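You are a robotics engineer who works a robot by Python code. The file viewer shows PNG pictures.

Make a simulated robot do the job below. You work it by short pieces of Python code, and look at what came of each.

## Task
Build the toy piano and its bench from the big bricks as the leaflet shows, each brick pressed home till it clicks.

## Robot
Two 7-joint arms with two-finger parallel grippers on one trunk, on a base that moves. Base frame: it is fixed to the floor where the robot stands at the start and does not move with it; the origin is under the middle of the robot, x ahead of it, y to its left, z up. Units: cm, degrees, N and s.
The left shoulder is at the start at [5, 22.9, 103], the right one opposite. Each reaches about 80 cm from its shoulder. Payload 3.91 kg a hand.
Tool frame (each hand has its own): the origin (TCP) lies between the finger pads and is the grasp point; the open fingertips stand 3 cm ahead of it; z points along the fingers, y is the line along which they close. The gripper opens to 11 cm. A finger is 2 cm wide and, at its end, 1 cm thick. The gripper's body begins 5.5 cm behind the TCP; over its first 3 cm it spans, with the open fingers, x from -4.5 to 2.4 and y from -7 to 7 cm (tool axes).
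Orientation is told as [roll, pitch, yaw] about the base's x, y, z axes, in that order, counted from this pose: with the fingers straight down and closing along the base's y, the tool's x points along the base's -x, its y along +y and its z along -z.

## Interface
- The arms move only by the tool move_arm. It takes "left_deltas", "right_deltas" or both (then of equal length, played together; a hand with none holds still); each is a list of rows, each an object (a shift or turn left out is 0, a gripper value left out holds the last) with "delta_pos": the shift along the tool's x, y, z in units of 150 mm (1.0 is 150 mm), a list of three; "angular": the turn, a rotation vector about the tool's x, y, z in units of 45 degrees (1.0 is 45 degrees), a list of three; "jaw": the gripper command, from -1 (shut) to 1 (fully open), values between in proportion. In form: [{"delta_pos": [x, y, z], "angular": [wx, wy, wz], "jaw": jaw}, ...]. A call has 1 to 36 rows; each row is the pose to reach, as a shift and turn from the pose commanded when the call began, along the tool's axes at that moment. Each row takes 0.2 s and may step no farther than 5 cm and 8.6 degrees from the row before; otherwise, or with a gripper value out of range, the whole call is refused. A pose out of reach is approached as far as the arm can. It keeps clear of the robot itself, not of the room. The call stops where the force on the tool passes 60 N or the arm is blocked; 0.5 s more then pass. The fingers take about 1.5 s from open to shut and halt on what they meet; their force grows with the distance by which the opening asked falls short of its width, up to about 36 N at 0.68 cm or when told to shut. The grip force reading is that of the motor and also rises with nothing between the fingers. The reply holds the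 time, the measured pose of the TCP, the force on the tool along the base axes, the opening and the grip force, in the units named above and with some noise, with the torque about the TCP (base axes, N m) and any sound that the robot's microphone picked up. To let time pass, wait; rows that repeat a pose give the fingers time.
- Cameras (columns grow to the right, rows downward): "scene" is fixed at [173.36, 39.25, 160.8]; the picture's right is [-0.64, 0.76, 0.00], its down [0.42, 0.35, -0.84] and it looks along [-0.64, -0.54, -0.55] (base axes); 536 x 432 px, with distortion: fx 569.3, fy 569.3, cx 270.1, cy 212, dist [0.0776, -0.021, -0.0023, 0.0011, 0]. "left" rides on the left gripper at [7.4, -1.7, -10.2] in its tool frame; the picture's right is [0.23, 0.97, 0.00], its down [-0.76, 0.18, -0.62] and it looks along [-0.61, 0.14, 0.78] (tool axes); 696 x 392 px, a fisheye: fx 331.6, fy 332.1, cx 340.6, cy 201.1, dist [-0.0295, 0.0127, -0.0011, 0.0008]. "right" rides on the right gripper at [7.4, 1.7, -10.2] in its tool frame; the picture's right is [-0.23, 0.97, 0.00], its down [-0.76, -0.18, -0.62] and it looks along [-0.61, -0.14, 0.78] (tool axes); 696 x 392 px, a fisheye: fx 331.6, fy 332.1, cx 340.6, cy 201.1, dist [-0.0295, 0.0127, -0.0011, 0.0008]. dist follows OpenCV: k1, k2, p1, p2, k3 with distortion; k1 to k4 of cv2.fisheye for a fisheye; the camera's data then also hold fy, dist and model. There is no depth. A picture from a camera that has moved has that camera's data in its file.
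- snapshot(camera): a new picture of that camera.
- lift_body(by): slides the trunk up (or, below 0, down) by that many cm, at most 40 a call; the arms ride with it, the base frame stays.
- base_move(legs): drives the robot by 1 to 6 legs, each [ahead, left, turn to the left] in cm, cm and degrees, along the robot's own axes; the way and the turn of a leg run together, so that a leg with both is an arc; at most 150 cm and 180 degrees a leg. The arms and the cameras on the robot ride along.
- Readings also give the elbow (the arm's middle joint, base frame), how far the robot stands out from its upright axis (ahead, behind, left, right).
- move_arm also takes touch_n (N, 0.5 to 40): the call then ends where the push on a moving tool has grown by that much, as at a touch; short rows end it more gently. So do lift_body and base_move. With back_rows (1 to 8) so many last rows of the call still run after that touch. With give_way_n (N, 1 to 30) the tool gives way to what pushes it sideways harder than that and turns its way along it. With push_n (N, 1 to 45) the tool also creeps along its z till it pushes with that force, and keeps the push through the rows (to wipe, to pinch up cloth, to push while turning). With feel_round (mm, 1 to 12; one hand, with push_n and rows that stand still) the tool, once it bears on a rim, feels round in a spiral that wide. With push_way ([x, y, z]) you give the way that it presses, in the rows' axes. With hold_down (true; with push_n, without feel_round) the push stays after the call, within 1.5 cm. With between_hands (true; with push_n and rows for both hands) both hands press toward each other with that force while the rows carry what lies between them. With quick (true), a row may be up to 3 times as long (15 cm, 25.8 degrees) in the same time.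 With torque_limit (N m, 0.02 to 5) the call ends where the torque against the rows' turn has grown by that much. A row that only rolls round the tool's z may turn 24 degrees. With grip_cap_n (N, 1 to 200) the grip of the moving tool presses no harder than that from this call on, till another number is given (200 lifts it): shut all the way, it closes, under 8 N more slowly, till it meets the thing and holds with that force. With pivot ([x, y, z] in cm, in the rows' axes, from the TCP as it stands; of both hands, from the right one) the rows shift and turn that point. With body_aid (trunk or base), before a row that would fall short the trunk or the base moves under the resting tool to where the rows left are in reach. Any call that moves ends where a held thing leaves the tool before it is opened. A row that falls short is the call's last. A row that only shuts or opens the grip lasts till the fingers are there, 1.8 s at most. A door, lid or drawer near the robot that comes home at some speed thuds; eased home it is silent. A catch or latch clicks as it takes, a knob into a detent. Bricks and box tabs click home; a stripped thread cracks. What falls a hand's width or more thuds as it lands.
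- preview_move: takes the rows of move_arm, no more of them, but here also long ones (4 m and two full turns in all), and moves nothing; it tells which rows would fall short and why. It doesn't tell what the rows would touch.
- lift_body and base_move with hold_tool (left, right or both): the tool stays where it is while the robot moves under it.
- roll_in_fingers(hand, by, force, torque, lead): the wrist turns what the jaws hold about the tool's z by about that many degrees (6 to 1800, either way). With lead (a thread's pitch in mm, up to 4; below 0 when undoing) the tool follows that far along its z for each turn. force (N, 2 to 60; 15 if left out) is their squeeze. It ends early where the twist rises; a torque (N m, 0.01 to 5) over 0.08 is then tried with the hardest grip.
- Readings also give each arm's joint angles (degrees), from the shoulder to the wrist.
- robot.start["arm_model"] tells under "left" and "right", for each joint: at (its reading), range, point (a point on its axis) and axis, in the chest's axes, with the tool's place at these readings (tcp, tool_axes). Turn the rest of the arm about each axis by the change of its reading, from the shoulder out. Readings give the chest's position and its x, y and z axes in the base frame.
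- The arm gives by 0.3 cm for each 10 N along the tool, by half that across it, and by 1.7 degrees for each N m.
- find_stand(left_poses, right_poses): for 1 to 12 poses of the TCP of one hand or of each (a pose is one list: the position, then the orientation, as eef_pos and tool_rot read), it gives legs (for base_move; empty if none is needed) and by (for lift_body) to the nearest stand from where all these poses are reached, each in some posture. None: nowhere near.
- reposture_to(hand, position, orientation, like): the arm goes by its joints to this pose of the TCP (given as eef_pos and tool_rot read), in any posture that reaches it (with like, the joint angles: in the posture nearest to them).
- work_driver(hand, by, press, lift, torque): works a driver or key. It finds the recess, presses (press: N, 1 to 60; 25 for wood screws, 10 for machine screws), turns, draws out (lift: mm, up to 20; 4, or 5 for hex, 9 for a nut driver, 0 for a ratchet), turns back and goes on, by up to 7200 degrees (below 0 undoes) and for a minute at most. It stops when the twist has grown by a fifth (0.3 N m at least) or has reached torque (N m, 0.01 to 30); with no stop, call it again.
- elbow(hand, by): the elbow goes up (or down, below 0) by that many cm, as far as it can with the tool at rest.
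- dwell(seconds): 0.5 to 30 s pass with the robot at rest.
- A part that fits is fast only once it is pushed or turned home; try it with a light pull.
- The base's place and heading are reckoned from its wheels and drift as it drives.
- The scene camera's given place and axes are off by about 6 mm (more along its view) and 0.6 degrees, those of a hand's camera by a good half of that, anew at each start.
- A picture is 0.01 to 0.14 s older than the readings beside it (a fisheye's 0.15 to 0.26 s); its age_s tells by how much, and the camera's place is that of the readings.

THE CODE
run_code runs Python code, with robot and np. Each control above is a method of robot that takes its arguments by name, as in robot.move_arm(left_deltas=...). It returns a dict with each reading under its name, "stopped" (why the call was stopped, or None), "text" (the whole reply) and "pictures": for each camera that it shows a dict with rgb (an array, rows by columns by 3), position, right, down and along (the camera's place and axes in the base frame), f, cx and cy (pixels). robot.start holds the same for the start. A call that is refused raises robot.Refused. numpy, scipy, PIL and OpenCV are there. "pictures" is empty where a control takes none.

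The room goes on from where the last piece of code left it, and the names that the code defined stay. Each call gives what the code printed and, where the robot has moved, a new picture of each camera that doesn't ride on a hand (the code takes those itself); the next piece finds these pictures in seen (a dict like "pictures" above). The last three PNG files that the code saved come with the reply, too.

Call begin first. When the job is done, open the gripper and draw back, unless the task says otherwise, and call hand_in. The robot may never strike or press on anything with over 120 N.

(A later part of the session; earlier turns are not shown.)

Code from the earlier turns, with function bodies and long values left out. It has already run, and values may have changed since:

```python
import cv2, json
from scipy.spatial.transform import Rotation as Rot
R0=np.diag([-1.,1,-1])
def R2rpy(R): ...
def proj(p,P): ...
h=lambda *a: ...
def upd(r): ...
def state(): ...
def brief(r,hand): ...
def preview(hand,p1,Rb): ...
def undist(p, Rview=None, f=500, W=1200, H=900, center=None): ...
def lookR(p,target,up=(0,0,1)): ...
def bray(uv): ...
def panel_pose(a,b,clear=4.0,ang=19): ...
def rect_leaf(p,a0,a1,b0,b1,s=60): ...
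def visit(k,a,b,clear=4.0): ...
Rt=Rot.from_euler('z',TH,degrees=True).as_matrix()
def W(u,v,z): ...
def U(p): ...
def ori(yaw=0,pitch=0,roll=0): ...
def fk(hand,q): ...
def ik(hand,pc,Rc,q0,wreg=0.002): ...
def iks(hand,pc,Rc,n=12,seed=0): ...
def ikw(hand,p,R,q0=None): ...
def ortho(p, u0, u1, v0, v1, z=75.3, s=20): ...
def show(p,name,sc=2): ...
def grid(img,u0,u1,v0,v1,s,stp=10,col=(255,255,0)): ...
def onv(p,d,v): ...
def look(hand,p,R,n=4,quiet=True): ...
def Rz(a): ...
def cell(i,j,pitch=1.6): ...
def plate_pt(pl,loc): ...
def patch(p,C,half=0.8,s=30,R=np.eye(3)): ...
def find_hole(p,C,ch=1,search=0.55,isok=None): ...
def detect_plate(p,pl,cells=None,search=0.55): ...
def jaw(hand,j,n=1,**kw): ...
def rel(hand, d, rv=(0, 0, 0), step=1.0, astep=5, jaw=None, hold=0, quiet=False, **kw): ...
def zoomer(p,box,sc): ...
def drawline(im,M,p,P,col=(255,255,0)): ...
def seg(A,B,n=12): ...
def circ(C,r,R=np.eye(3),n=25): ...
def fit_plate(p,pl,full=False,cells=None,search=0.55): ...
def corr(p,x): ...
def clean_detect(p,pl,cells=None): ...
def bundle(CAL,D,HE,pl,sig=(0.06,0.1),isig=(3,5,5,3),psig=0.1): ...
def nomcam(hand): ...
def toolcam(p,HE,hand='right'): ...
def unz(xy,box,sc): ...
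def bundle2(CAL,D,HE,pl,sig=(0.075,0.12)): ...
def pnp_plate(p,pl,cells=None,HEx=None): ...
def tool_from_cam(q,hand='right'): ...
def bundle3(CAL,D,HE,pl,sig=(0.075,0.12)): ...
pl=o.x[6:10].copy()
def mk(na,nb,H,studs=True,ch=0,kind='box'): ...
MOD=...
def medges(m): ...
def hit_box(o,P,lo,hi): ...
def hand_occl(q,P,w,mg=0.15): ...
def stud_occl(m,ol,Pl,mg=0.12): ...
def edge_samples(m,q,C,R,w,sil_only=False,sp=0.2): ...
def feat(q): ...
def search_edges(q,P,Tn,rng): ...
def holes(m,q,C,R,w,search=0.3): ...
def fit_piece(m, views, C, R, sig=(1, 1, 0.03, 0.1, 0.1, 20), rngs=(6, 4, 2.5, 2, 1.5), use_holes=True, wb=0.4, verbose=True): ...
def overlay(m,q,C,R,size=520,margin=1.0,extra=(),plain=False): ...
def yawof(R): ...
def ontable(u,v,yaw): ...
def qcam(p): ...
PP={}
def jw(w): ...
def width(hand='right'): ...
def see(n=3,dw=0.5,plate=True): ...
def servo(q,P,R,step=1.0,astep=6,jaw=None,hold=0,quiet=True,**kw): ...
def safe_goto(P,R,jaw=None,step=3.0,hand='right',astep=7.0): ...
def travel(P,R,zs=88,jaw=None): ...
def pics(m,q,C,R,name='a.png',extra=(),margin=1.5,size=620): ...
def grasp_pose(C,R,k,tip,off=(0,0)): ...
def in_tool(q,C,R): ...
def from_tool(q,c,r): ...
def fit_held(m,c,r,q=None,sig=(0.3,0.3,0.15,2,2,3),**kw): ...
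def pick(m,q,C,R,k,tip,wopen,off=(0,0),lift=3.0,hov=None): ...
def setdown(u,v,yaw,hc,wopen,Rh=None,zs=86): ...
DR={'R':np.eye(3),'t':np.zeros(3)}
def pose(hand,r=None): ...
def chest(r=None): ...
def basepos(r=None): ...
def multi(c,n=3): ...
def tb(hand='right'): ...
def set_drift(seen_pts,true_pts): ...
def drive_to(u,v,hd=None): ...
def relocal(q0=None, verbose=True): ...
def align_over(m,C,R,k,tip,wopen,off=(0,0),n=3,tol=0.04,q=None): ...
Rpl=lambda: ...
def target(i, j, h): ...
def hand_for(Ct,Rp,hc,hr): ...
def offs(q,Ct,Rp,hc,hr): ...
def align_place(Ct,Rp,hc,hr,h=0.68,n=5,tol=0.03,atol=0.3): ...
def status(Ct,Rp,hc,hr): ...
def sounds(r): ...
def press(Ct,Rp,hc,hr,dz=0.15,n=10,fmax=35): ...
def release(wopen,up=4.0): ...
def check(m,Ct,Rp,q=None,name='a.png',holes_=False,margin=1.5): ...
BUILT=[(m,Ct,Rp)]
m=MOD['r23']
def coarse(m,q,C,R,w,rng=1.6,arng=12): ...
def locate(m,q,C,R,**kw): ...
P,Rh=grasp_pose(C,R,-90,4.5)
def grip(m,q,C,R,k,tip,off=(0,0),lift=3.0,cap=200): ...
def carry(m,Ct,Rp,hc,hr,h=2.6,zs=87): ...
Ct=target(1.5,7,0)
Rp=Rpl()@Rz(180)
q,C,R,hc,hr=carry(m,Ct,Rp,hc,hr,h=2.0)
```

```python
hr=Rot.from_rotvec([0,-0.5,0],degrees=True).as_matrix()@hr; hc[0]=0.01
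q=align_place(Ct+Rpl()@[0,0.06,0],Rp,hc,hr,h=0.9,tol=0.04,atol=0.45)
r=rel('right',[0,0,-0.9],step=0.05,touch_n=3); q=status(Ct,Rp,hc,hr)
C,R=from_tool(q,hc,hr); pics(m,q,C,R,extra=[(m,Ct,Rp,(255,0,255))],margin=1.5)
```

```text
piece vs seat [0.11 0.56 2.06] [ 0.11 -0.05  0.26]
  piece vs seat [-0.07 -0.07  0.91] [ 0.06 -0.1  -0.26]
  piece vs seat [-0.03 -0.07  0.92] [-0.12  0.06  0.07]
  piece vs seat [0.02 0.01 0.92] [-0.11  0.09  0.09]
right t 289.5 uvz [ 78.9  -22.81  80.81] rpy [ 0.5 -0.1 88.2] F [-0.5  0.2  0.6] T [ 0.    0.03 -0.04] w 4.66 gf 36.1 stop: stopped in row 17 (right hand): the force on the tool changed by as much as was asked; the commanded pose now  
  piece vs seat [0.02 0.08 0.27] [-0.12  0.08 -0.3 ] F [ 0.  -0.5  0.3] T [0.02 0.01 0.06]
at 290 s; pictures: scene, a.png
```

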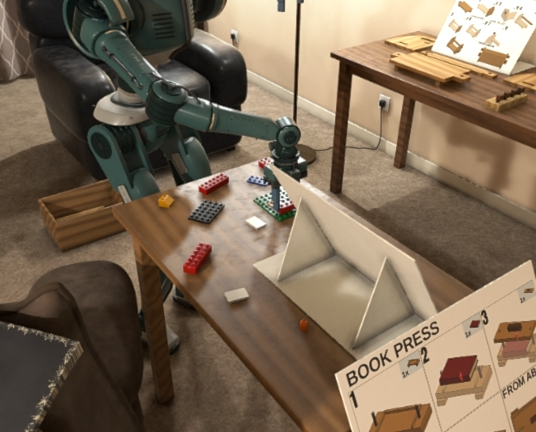

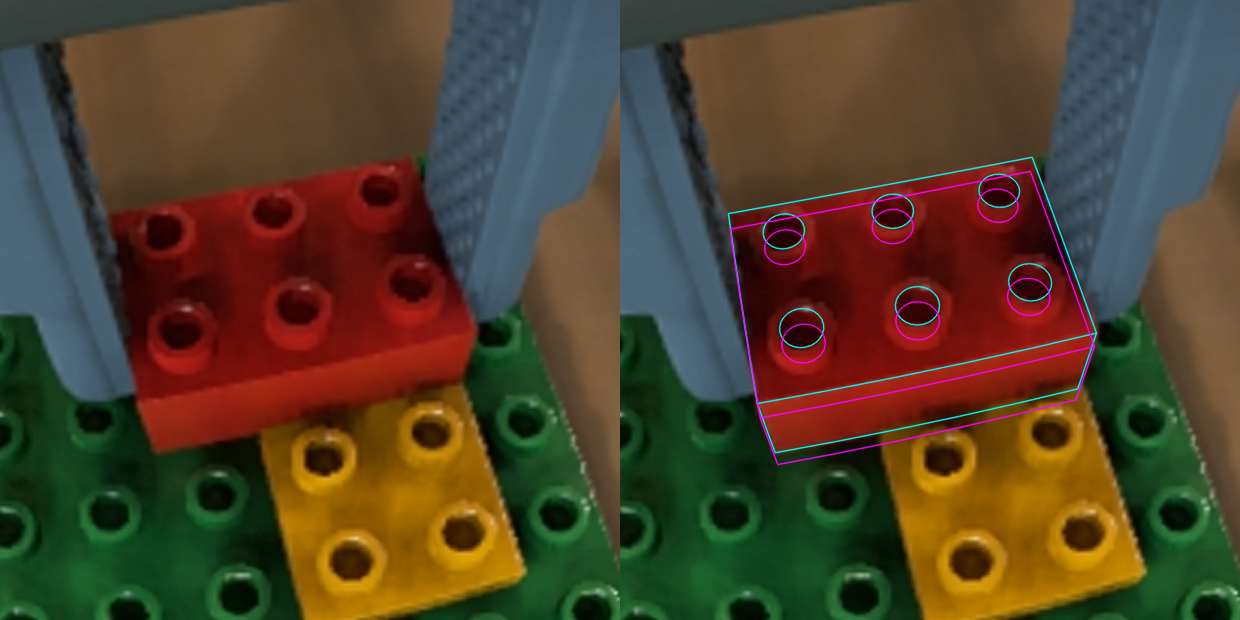

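```python
r=rel('right',[0,-0.04,0],hold=1,quiet=True)
q=press(Ct,Rp,hc,hr,dz=0.2,n=9,fmax=34)
C,R=from_tool(q,hc,hr); pics(m,q,C,R,extra=[(m,Ct,Rp,(255,0,255))],margin=1.5)
```

```text
piece vs seat [0.02 0.08 0.27] [-0.17  0.13 -0.34] F [-0.1 -1.   2.8] T [-0.03 -0.01  0.01] w 4.66
  piece vs seat [0.02 0.09 0.24] [-0.12  0.08 -0.35] F [ 1.3 -0.9  8. ] T [-0.03 -0.05  0.01] w 4.66
  piece vs seat [0.02 0.09 0.23] [-0.11  0.07 -0.35] F [ 1.6 -0.5 10.1] T [-0.07 -0.07  0.  ] w 4.66
  piece vs seat [0.02 0.09 0.21] [-0.08  0.06 -0.34] F [ 2.9 -2.6 13.7] T [-0.06 -0.09 -0.03] w 4.66
['heard: click'] None
  piece vs seat [ 0.02  0.08 -0.06] [-0.15  0.04 -0.36] F [ 2.9 -0.9 13.8] T [-0.09 -0.14  0.01] w 4.66
at 300 s; pictures: scene, a.png
```

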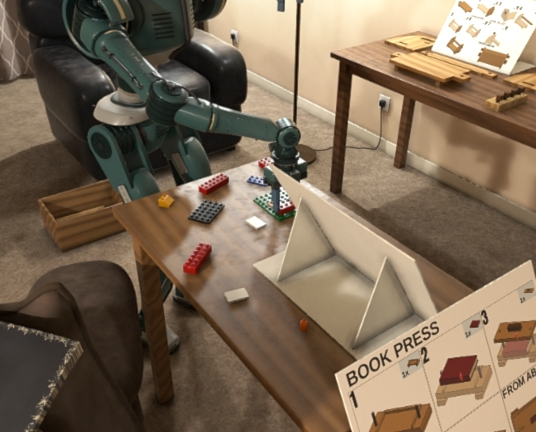

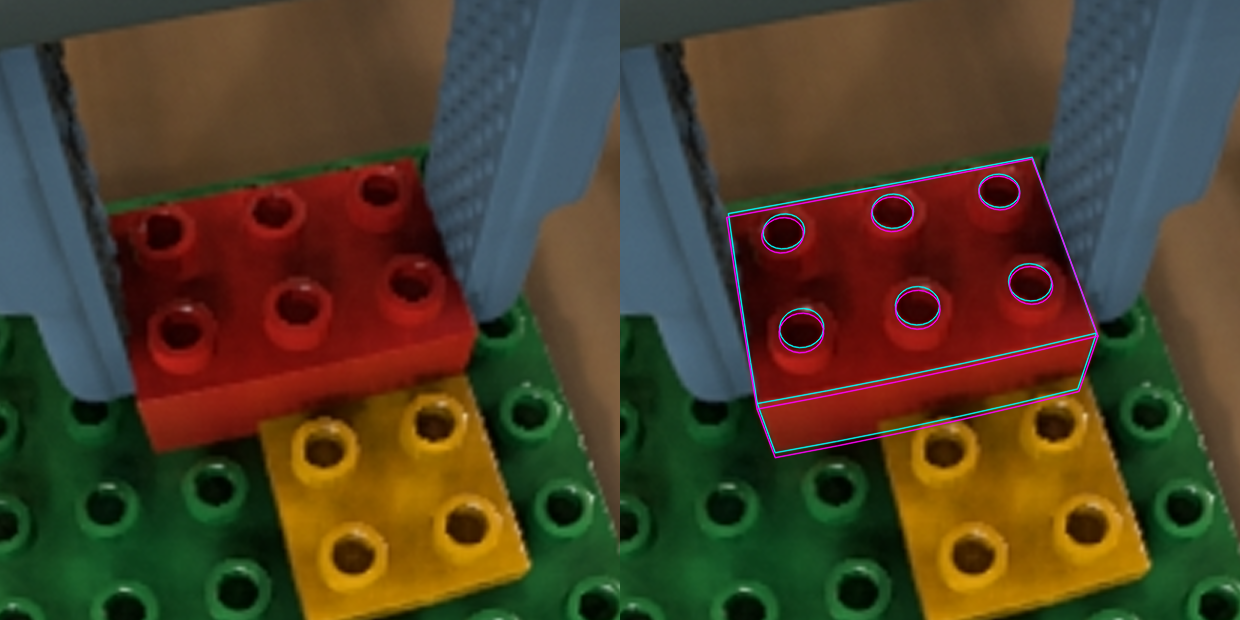

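```python
release(5.8,4.5); q=check(m,Ct,Rp,holes_=True); BUILT.append((m,Ct,Rp)); relocal()
C,R=PP['r23A']
travel(W(68,-48,85),ori(90),zs=87,jaw=jw(8)); print(state()['right_joint angles']); q=see(plate=False)
C,R=locate(m,q,C,R); pics(m,q,C,R,'b.png'); show(q,'c.png')
```

```text
right t 302.9 uvz [ 78.82 -22.85  80.41] rpy [ 0.4 -0.2 88.2] F [-0.3  0.5  4. ] T [ 0.02 -0.11  0.01] w 4.66 gf 35.8 stop:  
right t 306.5 uvz [ 78.88 -22.88  84.92] rpy [ 0.4 -0.2 88.2] F [1.1 0.5 0.9] T [-0.02 -0.01 -0.02] w 5.84 gf 0.0 stop:  
  edges 102 med 0.14 holes 6 0.15
  placed vs seat [0.02 0.03 0.06] [ 0.58 -0.19 -0.1 ]
plate seen at [ 74.75 -26.01  76.97  -1.64] 30
drift turn -0.07020336218569231 shift [0.06 0.49 0.  ]
[65.7, 0.9, -96.2, 88.2, -114.1, 83.2, -66.3]
  edges 125 med 0.13 holes 6 0.17
located [ 68.06 -45.37  75.88] -90.1
at 313 s; pictures: scene, a.png, b.png, c.png
```

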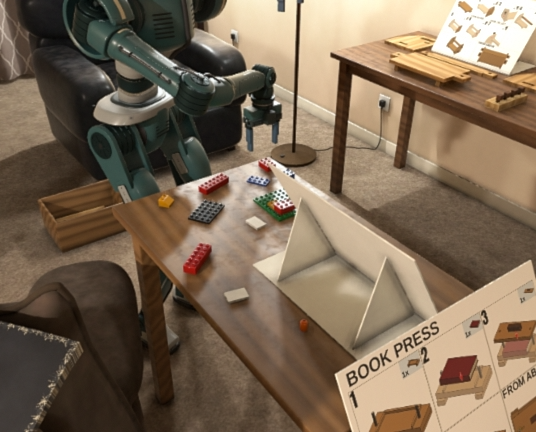

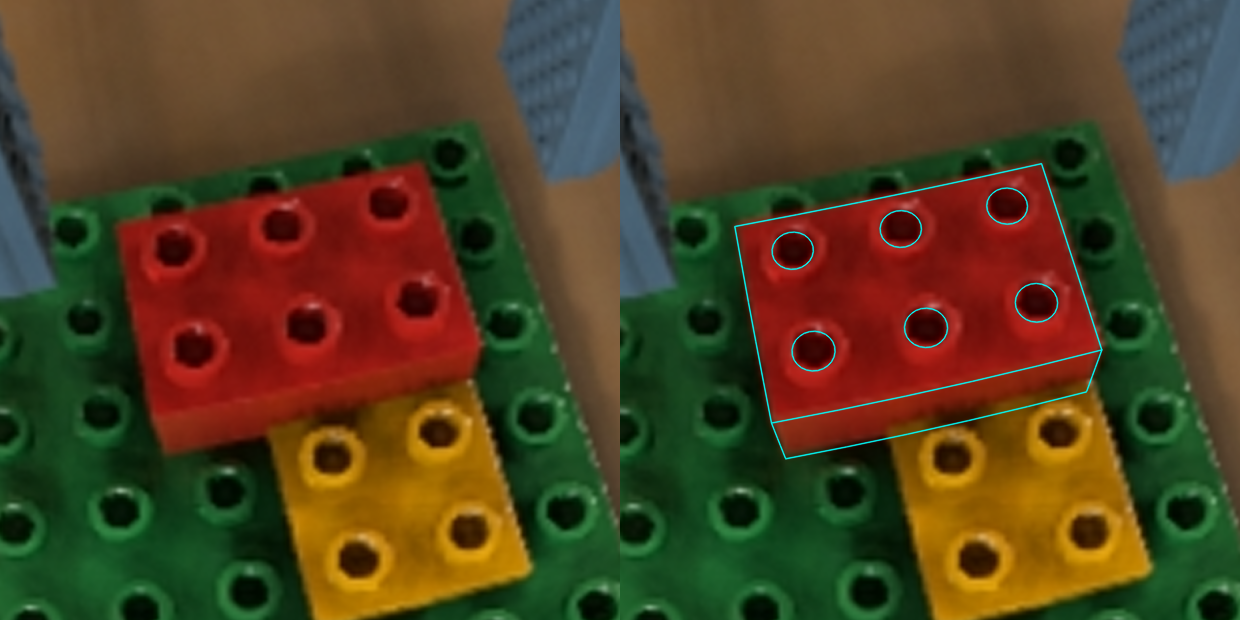

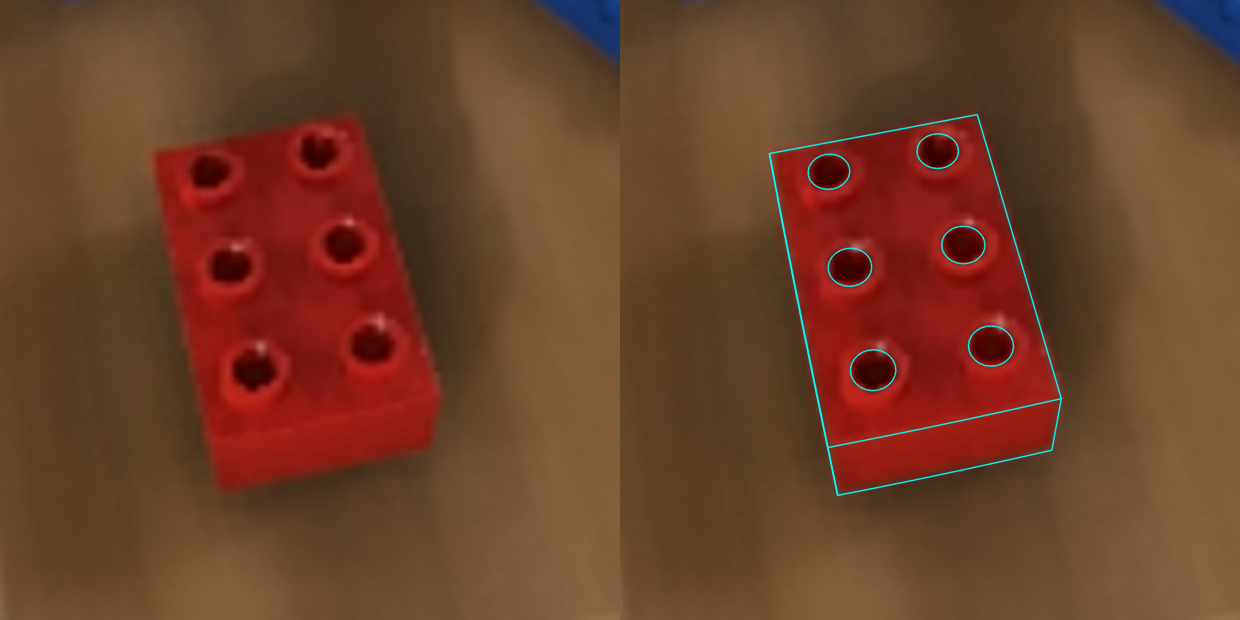

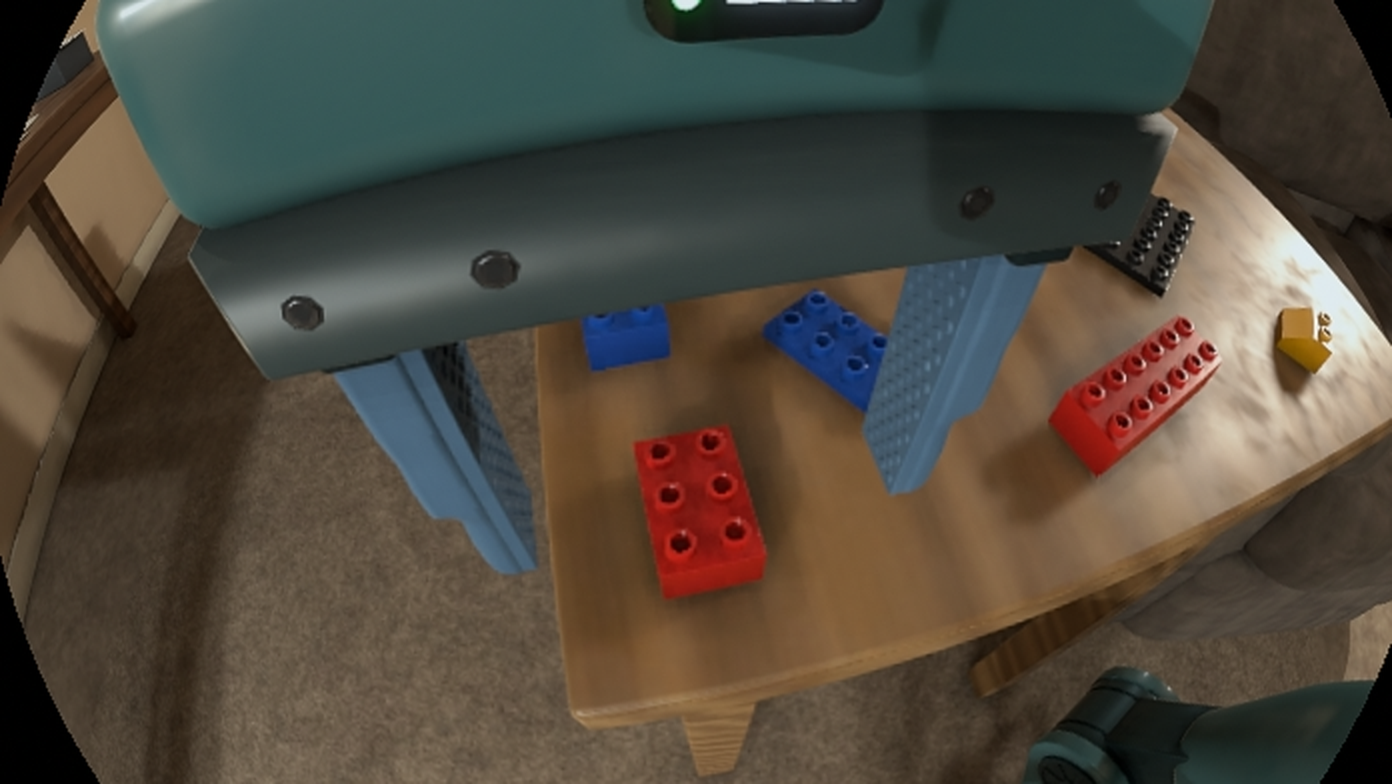

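```python
def release(wopen,up=4.0):
    for i in range(6):
        F=(DR['R']@state()['right_contact_force'])[2]
        if F<1.0: break
        rel('right',[0,0,min(0.8,max(0.04,(F-0.5)*0.036))],step=0.1,hold=2,quiet=True); upd(robot.dwell(seconds=0.7))
    tb()
    jaw('right',jw(wopen),grip_cap_n=200); upd(robot.dwell(seconds=0.5)); rel('right',[0,0,up],step=0.6)
P,Rh=grasp_pose(C,R,90,4.5); safe_goto(P,Rh,jaw=jw(6.4))
q,C,R=align_over(m,C,R,90,2.9,6.4,tol=0.1)
q,C,R,hc,hr=grip(m,q,C,R,90,0.8)
Ct=target(5.5,7,0); Rp=Rpl()
q,C,R,hc2,hr2=carry(m,Ct,Rp,hc,hr,h=2.6)
pics(m,q,C,R,extra=[(m,Ct,Rp,(255,0,255))],margin=2); show(q,'c.png'); print(pnp_plate(multi('right'),pl)[1:])
```

```text
edges 102 med 0.24 holes 6 0.09
  off by [ 0.09  0.06 -1.45] [ 0.15 -0.25 -0.2 ]
  edges 100 med 0.25 holes 6 0.16
  off by [-0.    0.11  0.  ] [-0.09  0.03  0.12]
  edges 99 med 0.25 holes 6 0.14
  off by [ 0.02 -0.09 -0.  ] [-0.14 -0.01 -0.07]
  edges 98 med 0.21 holes 6 0.12
  at grip, off by [-0.05  0.04 -0.09] [ 0.03 -0.16  0.1 ]
  edges 98 med 0.24 holes 6 0.12
  at grip, off by [ 0.04 -0.02 -0.01] [ 0.06 -0.09  0.08]
right t 324.8 uvz [ 67.94 -45.45  79.77] rpy [ 0.2 -0.2  0. ] F [-0.5  0.9 -0.4] T [0.03 0.01 0.  ] w 4.65 gf 36.3 stop:  
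  edges 97 med 0.17 holes 0 0.00
  in hand: pos [-0.07 -0.01  3.86] turn [0.07 0.49 0.32]
hand to [ 78.71 -28.95  83.09] [ 0.07 -0.49 88.61]
[66.0, 23.4, -90.7, 81.1, -111.0, 76.8, -94.9]
  edges 97 med 0.22 holes 0 0.00
  in hand: pos [-0.05  0.    3.84] turn [ 0.15  0.55 -0.05]
(38, np.float64(0.1218623366383269))
at 332 s; pictures: scene, a.png, c.png
```

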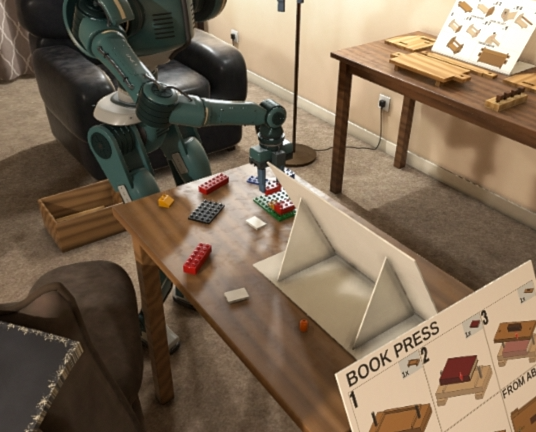

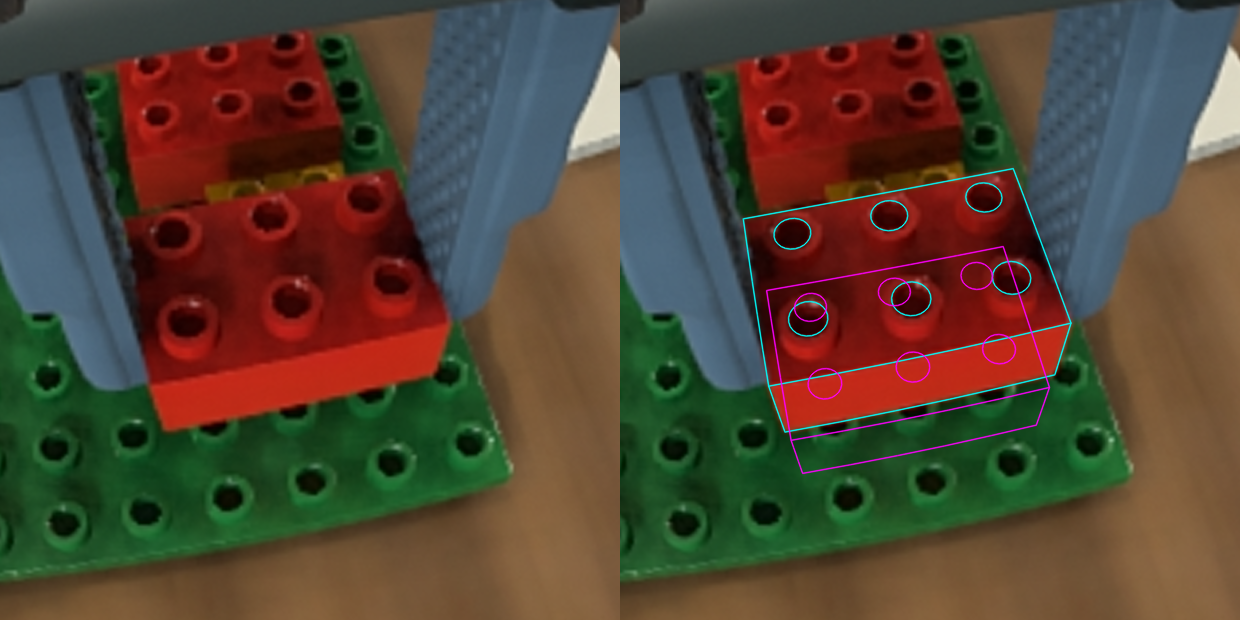

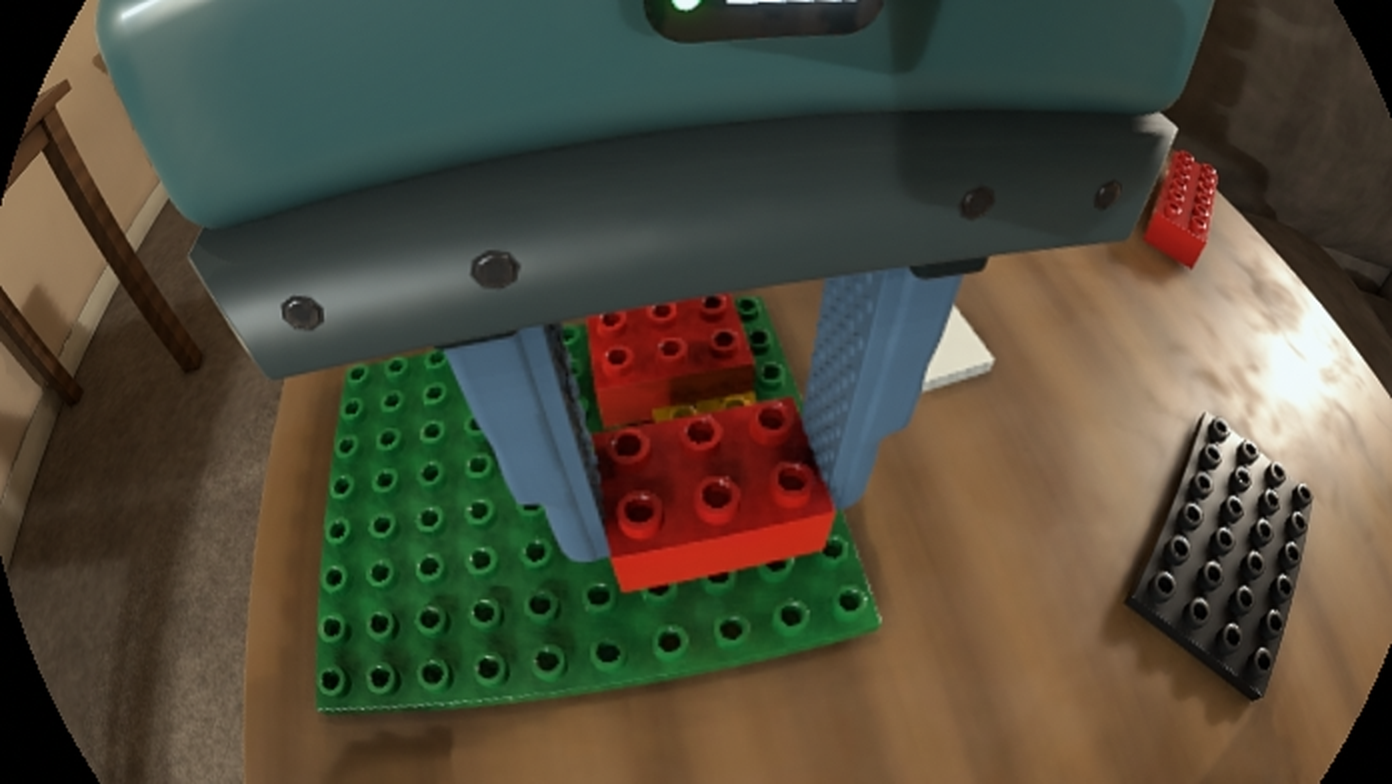

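```python
def seat(m,Ct,Rp,hc,hr,bias=(0,0),h=0.8,fmax=34,dz=0.2,n=10,tol=0.04,atol=0.4):
    q=align_place(Ct+Rpl()@[bias[0],bias[1],0],Rp,hc,hr,h=h,tol=tol,atol=atol)
    r=rel('right',[0,0,-h],step=0.05,touch_n=3); q=status(Ct,Rp,hc,hr)
    e,er=offs(q,Ct,Rp,hc,hr)
    if e[2]<0.39 and r['stopped']: q=press(Ct,Rp,hc,hr,dz=dz,n=n,fmax=fmax)
    else: print('NOT ENTERED')
    C,R=from_tool(q,hc,hr); pics(m,q,C,R,extra=[(m,Ct,Rp,(255,0,255))],margin=1.5); return q
hc=np.array([-0.01,0,3.80]); hr=(R0@Rz(90)@R0).T@R0 if False else (Rz(90)@R0).T
print(Rot.from_matrix(hr2@hr.T).as_rotvec(degrees=True))
q=seat(m,Ct,Rp,hc,hr,bias=(0,-0.05),h=0.9)
```

```text
[0.22 1.03 0.27]
  piece vs seat [-0.05 -0.09  2.74] [ 0.54 -0.17  0.64]
  piece vs seat [-0.13 -0.03  0.85] [ 0.44 -0.05  0.2 ]
  piece vs seat [-0.08  0.09  0.87] [ 0.03  0.24 -0.31]
  piece vs seat [ 0.1  -0.03  0.98] [-0.24 -0.2   0.2 ]
  piece vs seat [-0.05 -0.01  0.82] [-0.14  0.01 -0.05]
  piece vs seat [-0.    0.07  0.92] [-0.08  0.01 -0.08]
right t 342.7 uvz [ 78.73 -28.85  80.71] rpy [-0.1  0.2 88.1] F [-0.4 -0.9  0.5] T [0.04 0.02 0.01] w 4.65 gf 35.6 stop: stopped in row 16 (right hand): the force on the tool changed by as much as was asked; the commanded pose now  
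  piece vs seat [0.02 0.03 0.29] [-0.07  0.05  0.09] F [-0.  -0.9 -0.3] T [-0.02 -0.    0.01]
  piece vs seat [0.02 0.03 0.29] [-0.03  0.04  0.1 ] F [1.4 0.4 4.4] T [-0.02 -0.02  0.01] w 4.65
  piece vs seat [0.01 0.03 0.28] [-0.1  -0.09  0.12] F [ 3.2 -1.6  7.9] T [-0.04 -0.1  -0.03] w 4.65
  piece vs seat [0.02 0.03 0.26] [0.09 0.11 0.12] F [ 1.2 -0.4 11.5] T [-0.02 -0.07  0.02] w 4.65
  piece vs seat [0.02 0.03 0.07] [0.03 0.11 0.13] F [ 2.4 -0.8 11.7] T [-0.04 -0.11  0.02] w 4.65
  piece vs seat [0.02 0.03 0.07] [0.19 0.21 0.12] F [ 0.7  0.6 13.1] T [ 0.   -0.02  0.  ] w 4.65
['heard: click'] None
  piece vs seat [ 0.02  0.03 -0.03] [0.12 0.11 0.12] F [ 3.2 -1.6 17.2] T [-0.03 -0.07  0.01] w 4.65
at 354 s; pictures: scene, a.png
```

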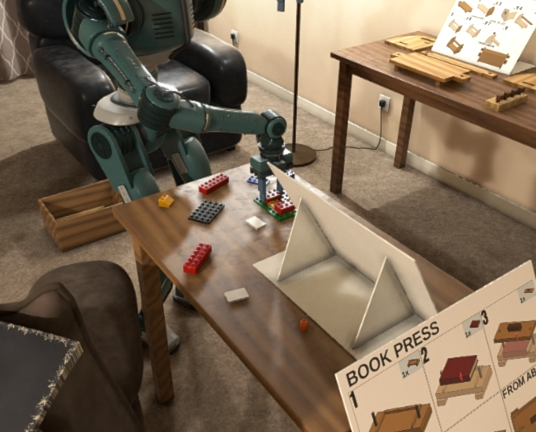

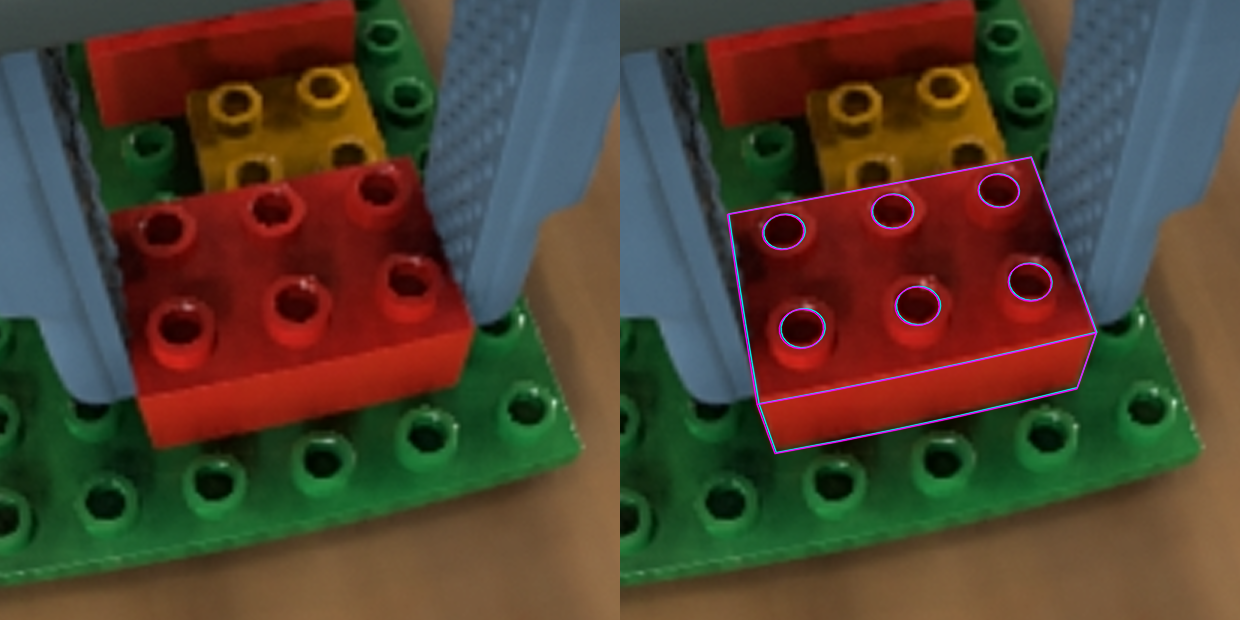

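```python
release(5.8,4.5); q=check(m,Ct,Rp,holes_=True); BUILT.append((m,Ct,Rp)); relocal()
m=MOD['blk']
travel(W(94,-36,86),ori(32),zs=87,jaw=1); print(state()['right_joint angles']); q=see(plate=False)
C,R=locate(m,q,*ontable(96.3,-34.5,122)); pics(m,q,C,R,'b.png'); show(q,'c.png')
```

```text
right t 361.2 uvz [ 78.64 -28.88  80.4 ] rpy [ 0.1  0.1 88. ] F [ 0.6 -1.2  0.9] T [0.06 0.08 0.05] w 4.65 gf 35.7 stop:  
right t 364.3 uvz [ 78.72 -28.93  84.84] rpy [ 0.1  0.1 88. ] F [ 0.4 -0.   0.3] T [ 0.02 -0.02  0.02] w 5.84 gf 0.1 stop:  
  edges 103 med 0.16 holes 6 0.11
  placed vs seat [0.01 0.04 0.04] [ 0.69 -0.22 -0.22]
plate seen at [ 74.84 -25.47  77.07  -1.83] 43
drift turn 0.12533633885581455 shift [-0.02 -0.05  0.  ]
[57.9, 53.5, -86.0, 118.0, -116.8, 80.1, -31.8]
  edges 169 med 0.11 holes 0 0.00
located [ 96.47 -34.33  76.04] 122.0
at 369 s; pictures: scene, a.png, b.png, c.png
```

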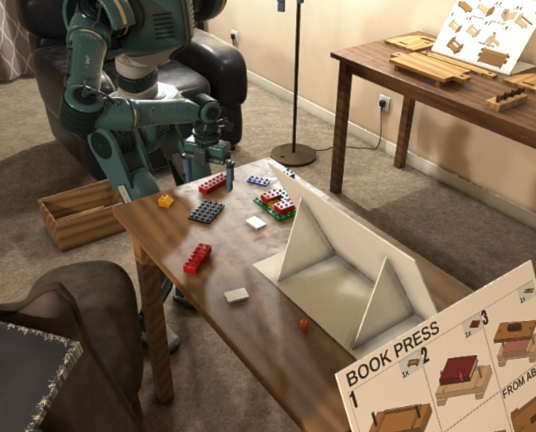

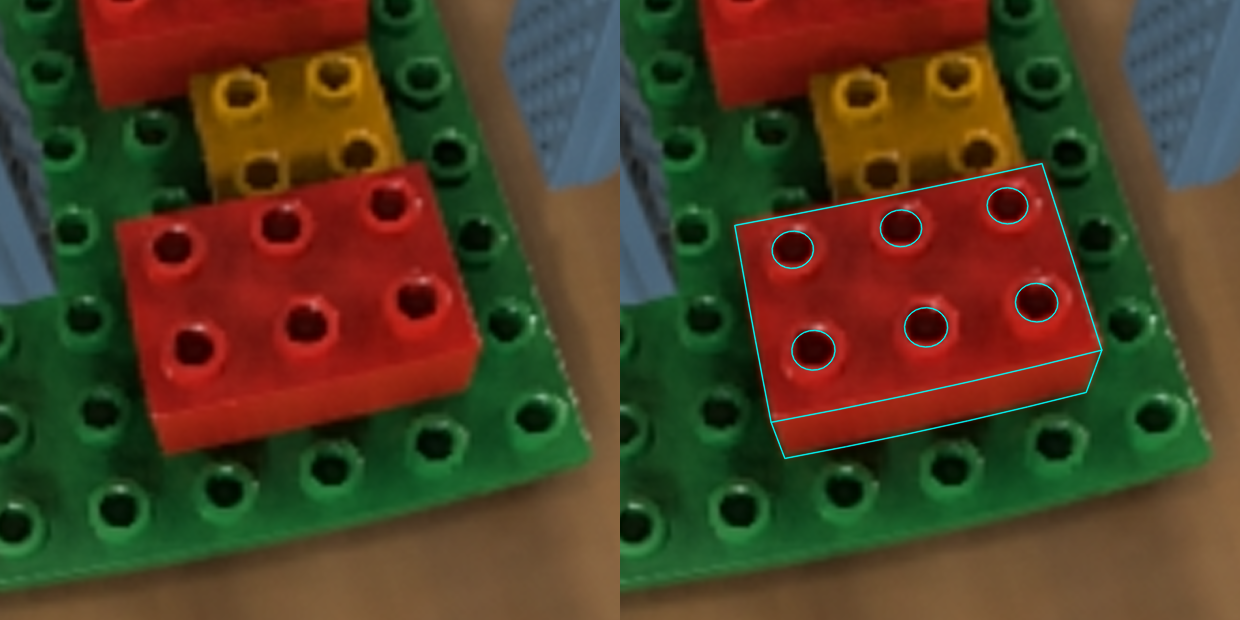

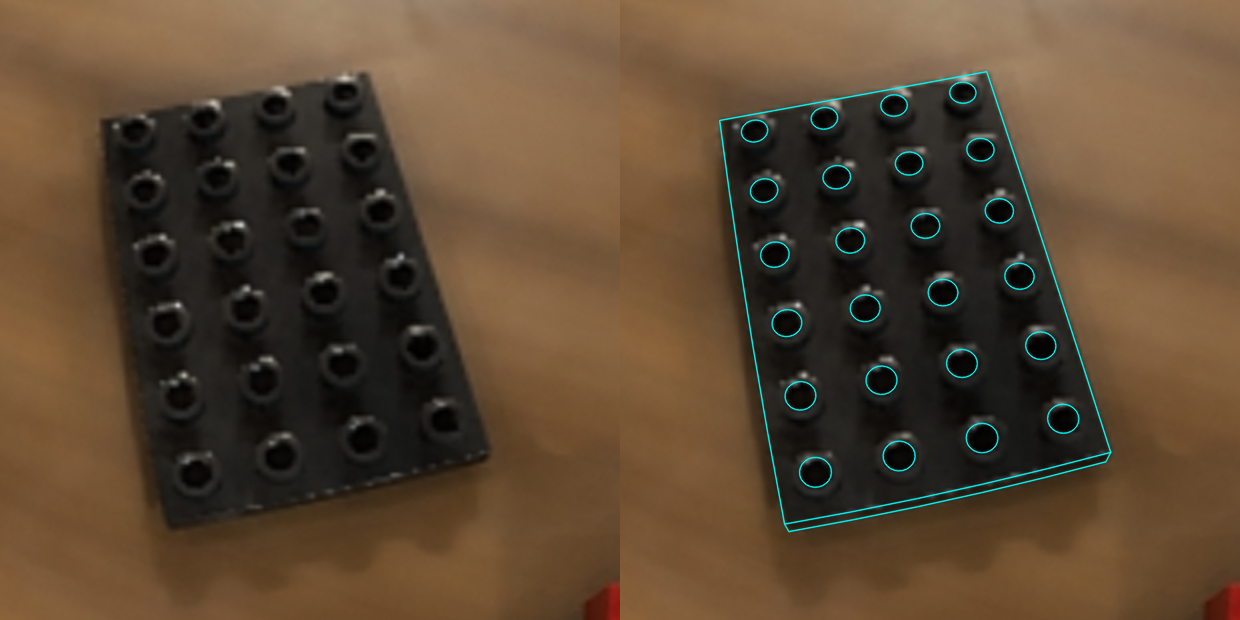

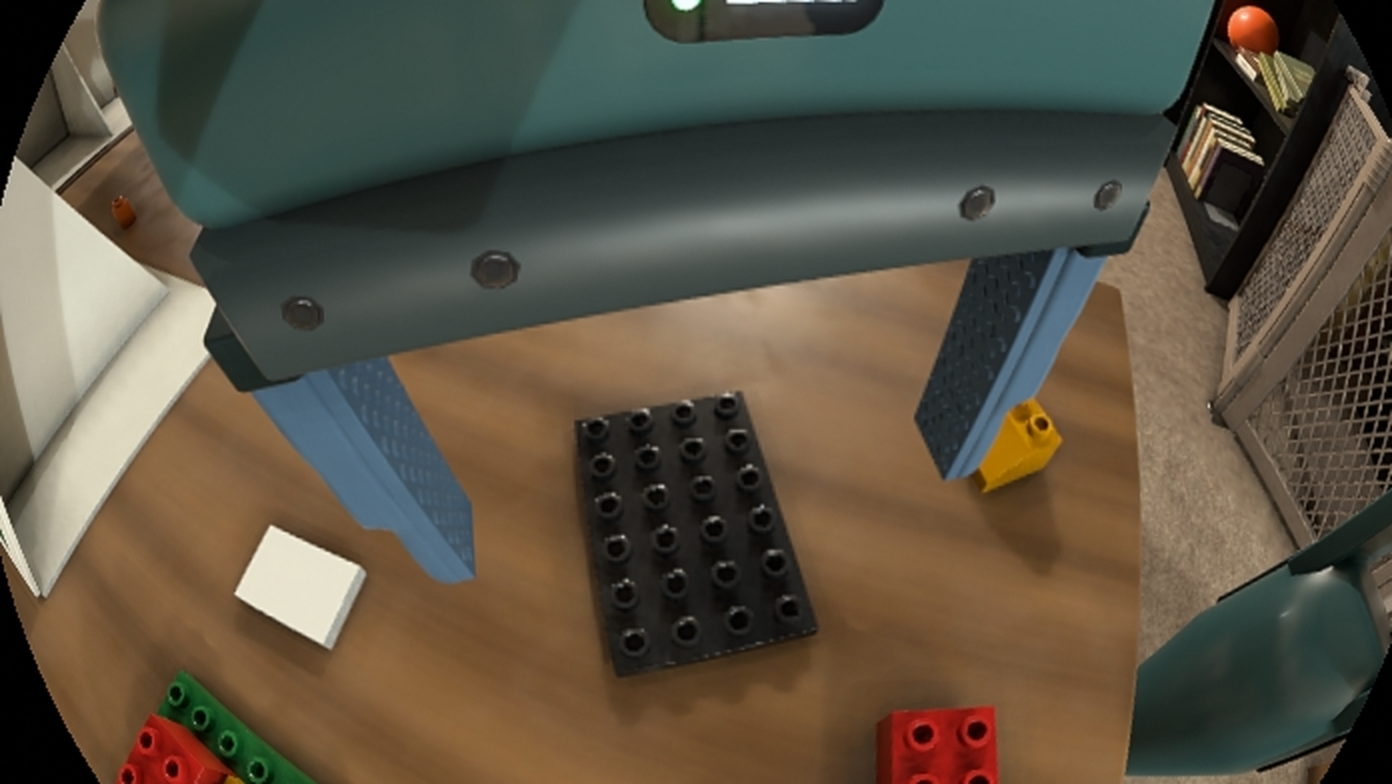

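```python
def stud_grip(m,C,R,k,wopen,cap=30):
    q,C,R=align_over(m,C,R,k,m['H']+0.75,wopen,tol=0.06,n=4)
    r=rel('right',[0,0,-1.15],step=0.06,touch_n=2.5)
    q=see(plate=False); C,R=fit_piece(m,[(q,width()+0.1)],C,R,sig=(0.3,0.3,0.2,0.15,0.15,3),rngs=(3,2,1.5),use_holes=False); c,r_=in_tool(q,C,R); print('  piece in tool',c); pics(m,q,C,R)
    return q,C,R,c
q,C,R,c=stud_grip(m,C,R,-90,6.08)
```

```text
edges 169 med 0.11 holes 0 0.00
  off by [ 2.3   1.63 -5.57] [0.45 0.13 0.22]
  edges 168 med 0.23 holes 0 0.00
  off by [ 0.13 -0.01  0.05] [ 0.09 -0.11  0.22]
  edges 167 med 0.23 holes 0 0.00
  off by [0.01 0.01 0.06] [-0.46  0.36 -0.27]
  edges 168 med 0.16 holes 0 0.00
  off by [-0.01  0.   -0.08] [ 0.13 -0.18  0.15]
right t 378.5 uvz [ 96.45 -34.27  79.64] rpy [-0.1  0.4 31.8] F [ 0.5 -0.7  1. ] T [0.   0.03 0.  ] w 6.1 gf 0.0 stop: stopped in row 17 (right hand): the force on the tool changed by as much as was asked; the commanded pose now  
  edges 154 med 0.19 holes 0 0.00
  piece in tool [ 0.03 -0.07  3.73]
at 379 s; pictures: scene, a.png
```

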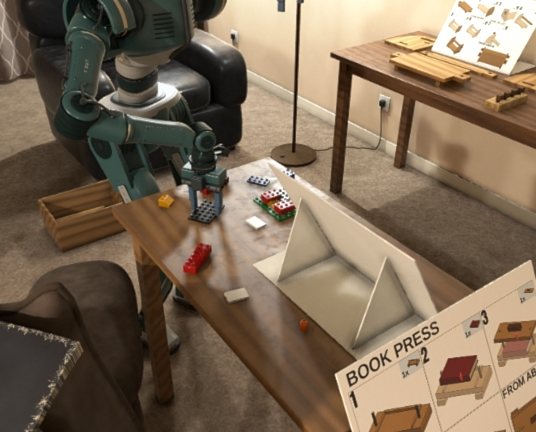

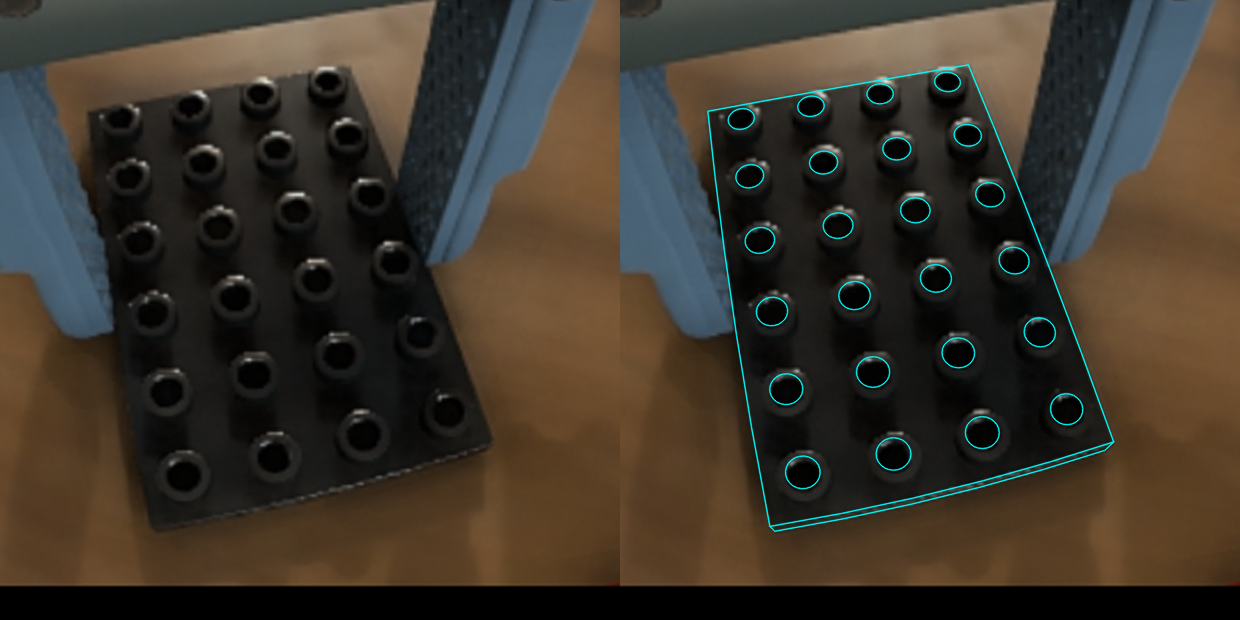

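```python
jaw('right',-1,grip_cap_n=28); upd(robot.dwell(seconds=0.5)); tb()
rel('right',[0,0,2.5],step=0.5)
hc=np.array([0.03,0,3.65]); hr=(Rz(-90)@R0).T
q,C,R,hc,hr1=fit_held(m,hc,hr,q=see(plate=False),sig=(0.2,0.1,0.02,0.3,0.5,1),use_holes=False,wb=1); pics(m,q,C,R,'b.png',margin=0.5)
Ct=target(3.5,6.5,1.92); Rp=Rpl()@Rz(180)
q,C,R,hc2,hr2=carry(m,Ct,Rp,hc,hr1,h=1.6)
pics(m,q,C,R,extra=[(m,Ct,Rp,(255,0,255))],margin=2); show(q,'c.png'); print(pnp_plate(multi('right'),pl)[1:])
```

```text
right t 380.4 uvz [ 96.44 -34.45  79.7 ] rpy [-0.1  0.4 31.8] F [-0.4  0.4  0.2] T [-0.    0.01 -0.01] w 5.67 gf 24.5 stop:  
right t 381.8 uvz [ 96.25 -34.52  82.23] rpy [-0.   0.4 31.8] F [-0.4  0.9 -1. ] T [-0.01 -0.03 -0.03] w 5.67 gf 24.5 stop:  
  edges 135 med 0.25 holes 0 0.00
  in hand: pos [-0.06  0.01  3.69] turn [-0.39 -0.08  0.02]
hand to [ 77.99 -25.67  83.85] [-0.39  0.08 88.31]
[67.0, 20.4, -88.1, 71.7, -108.6, 78.2, -101.7]
  edges 134 med 0.16 holes 0 0.00
  in hand: pos [0.05 0.01 3.76] turn [ 0.01 -0.56 -0.  ]
(25, np.float64(0.10676097579384244))
at 388 s; pictures: scene, b.png, a.png, c.png
```

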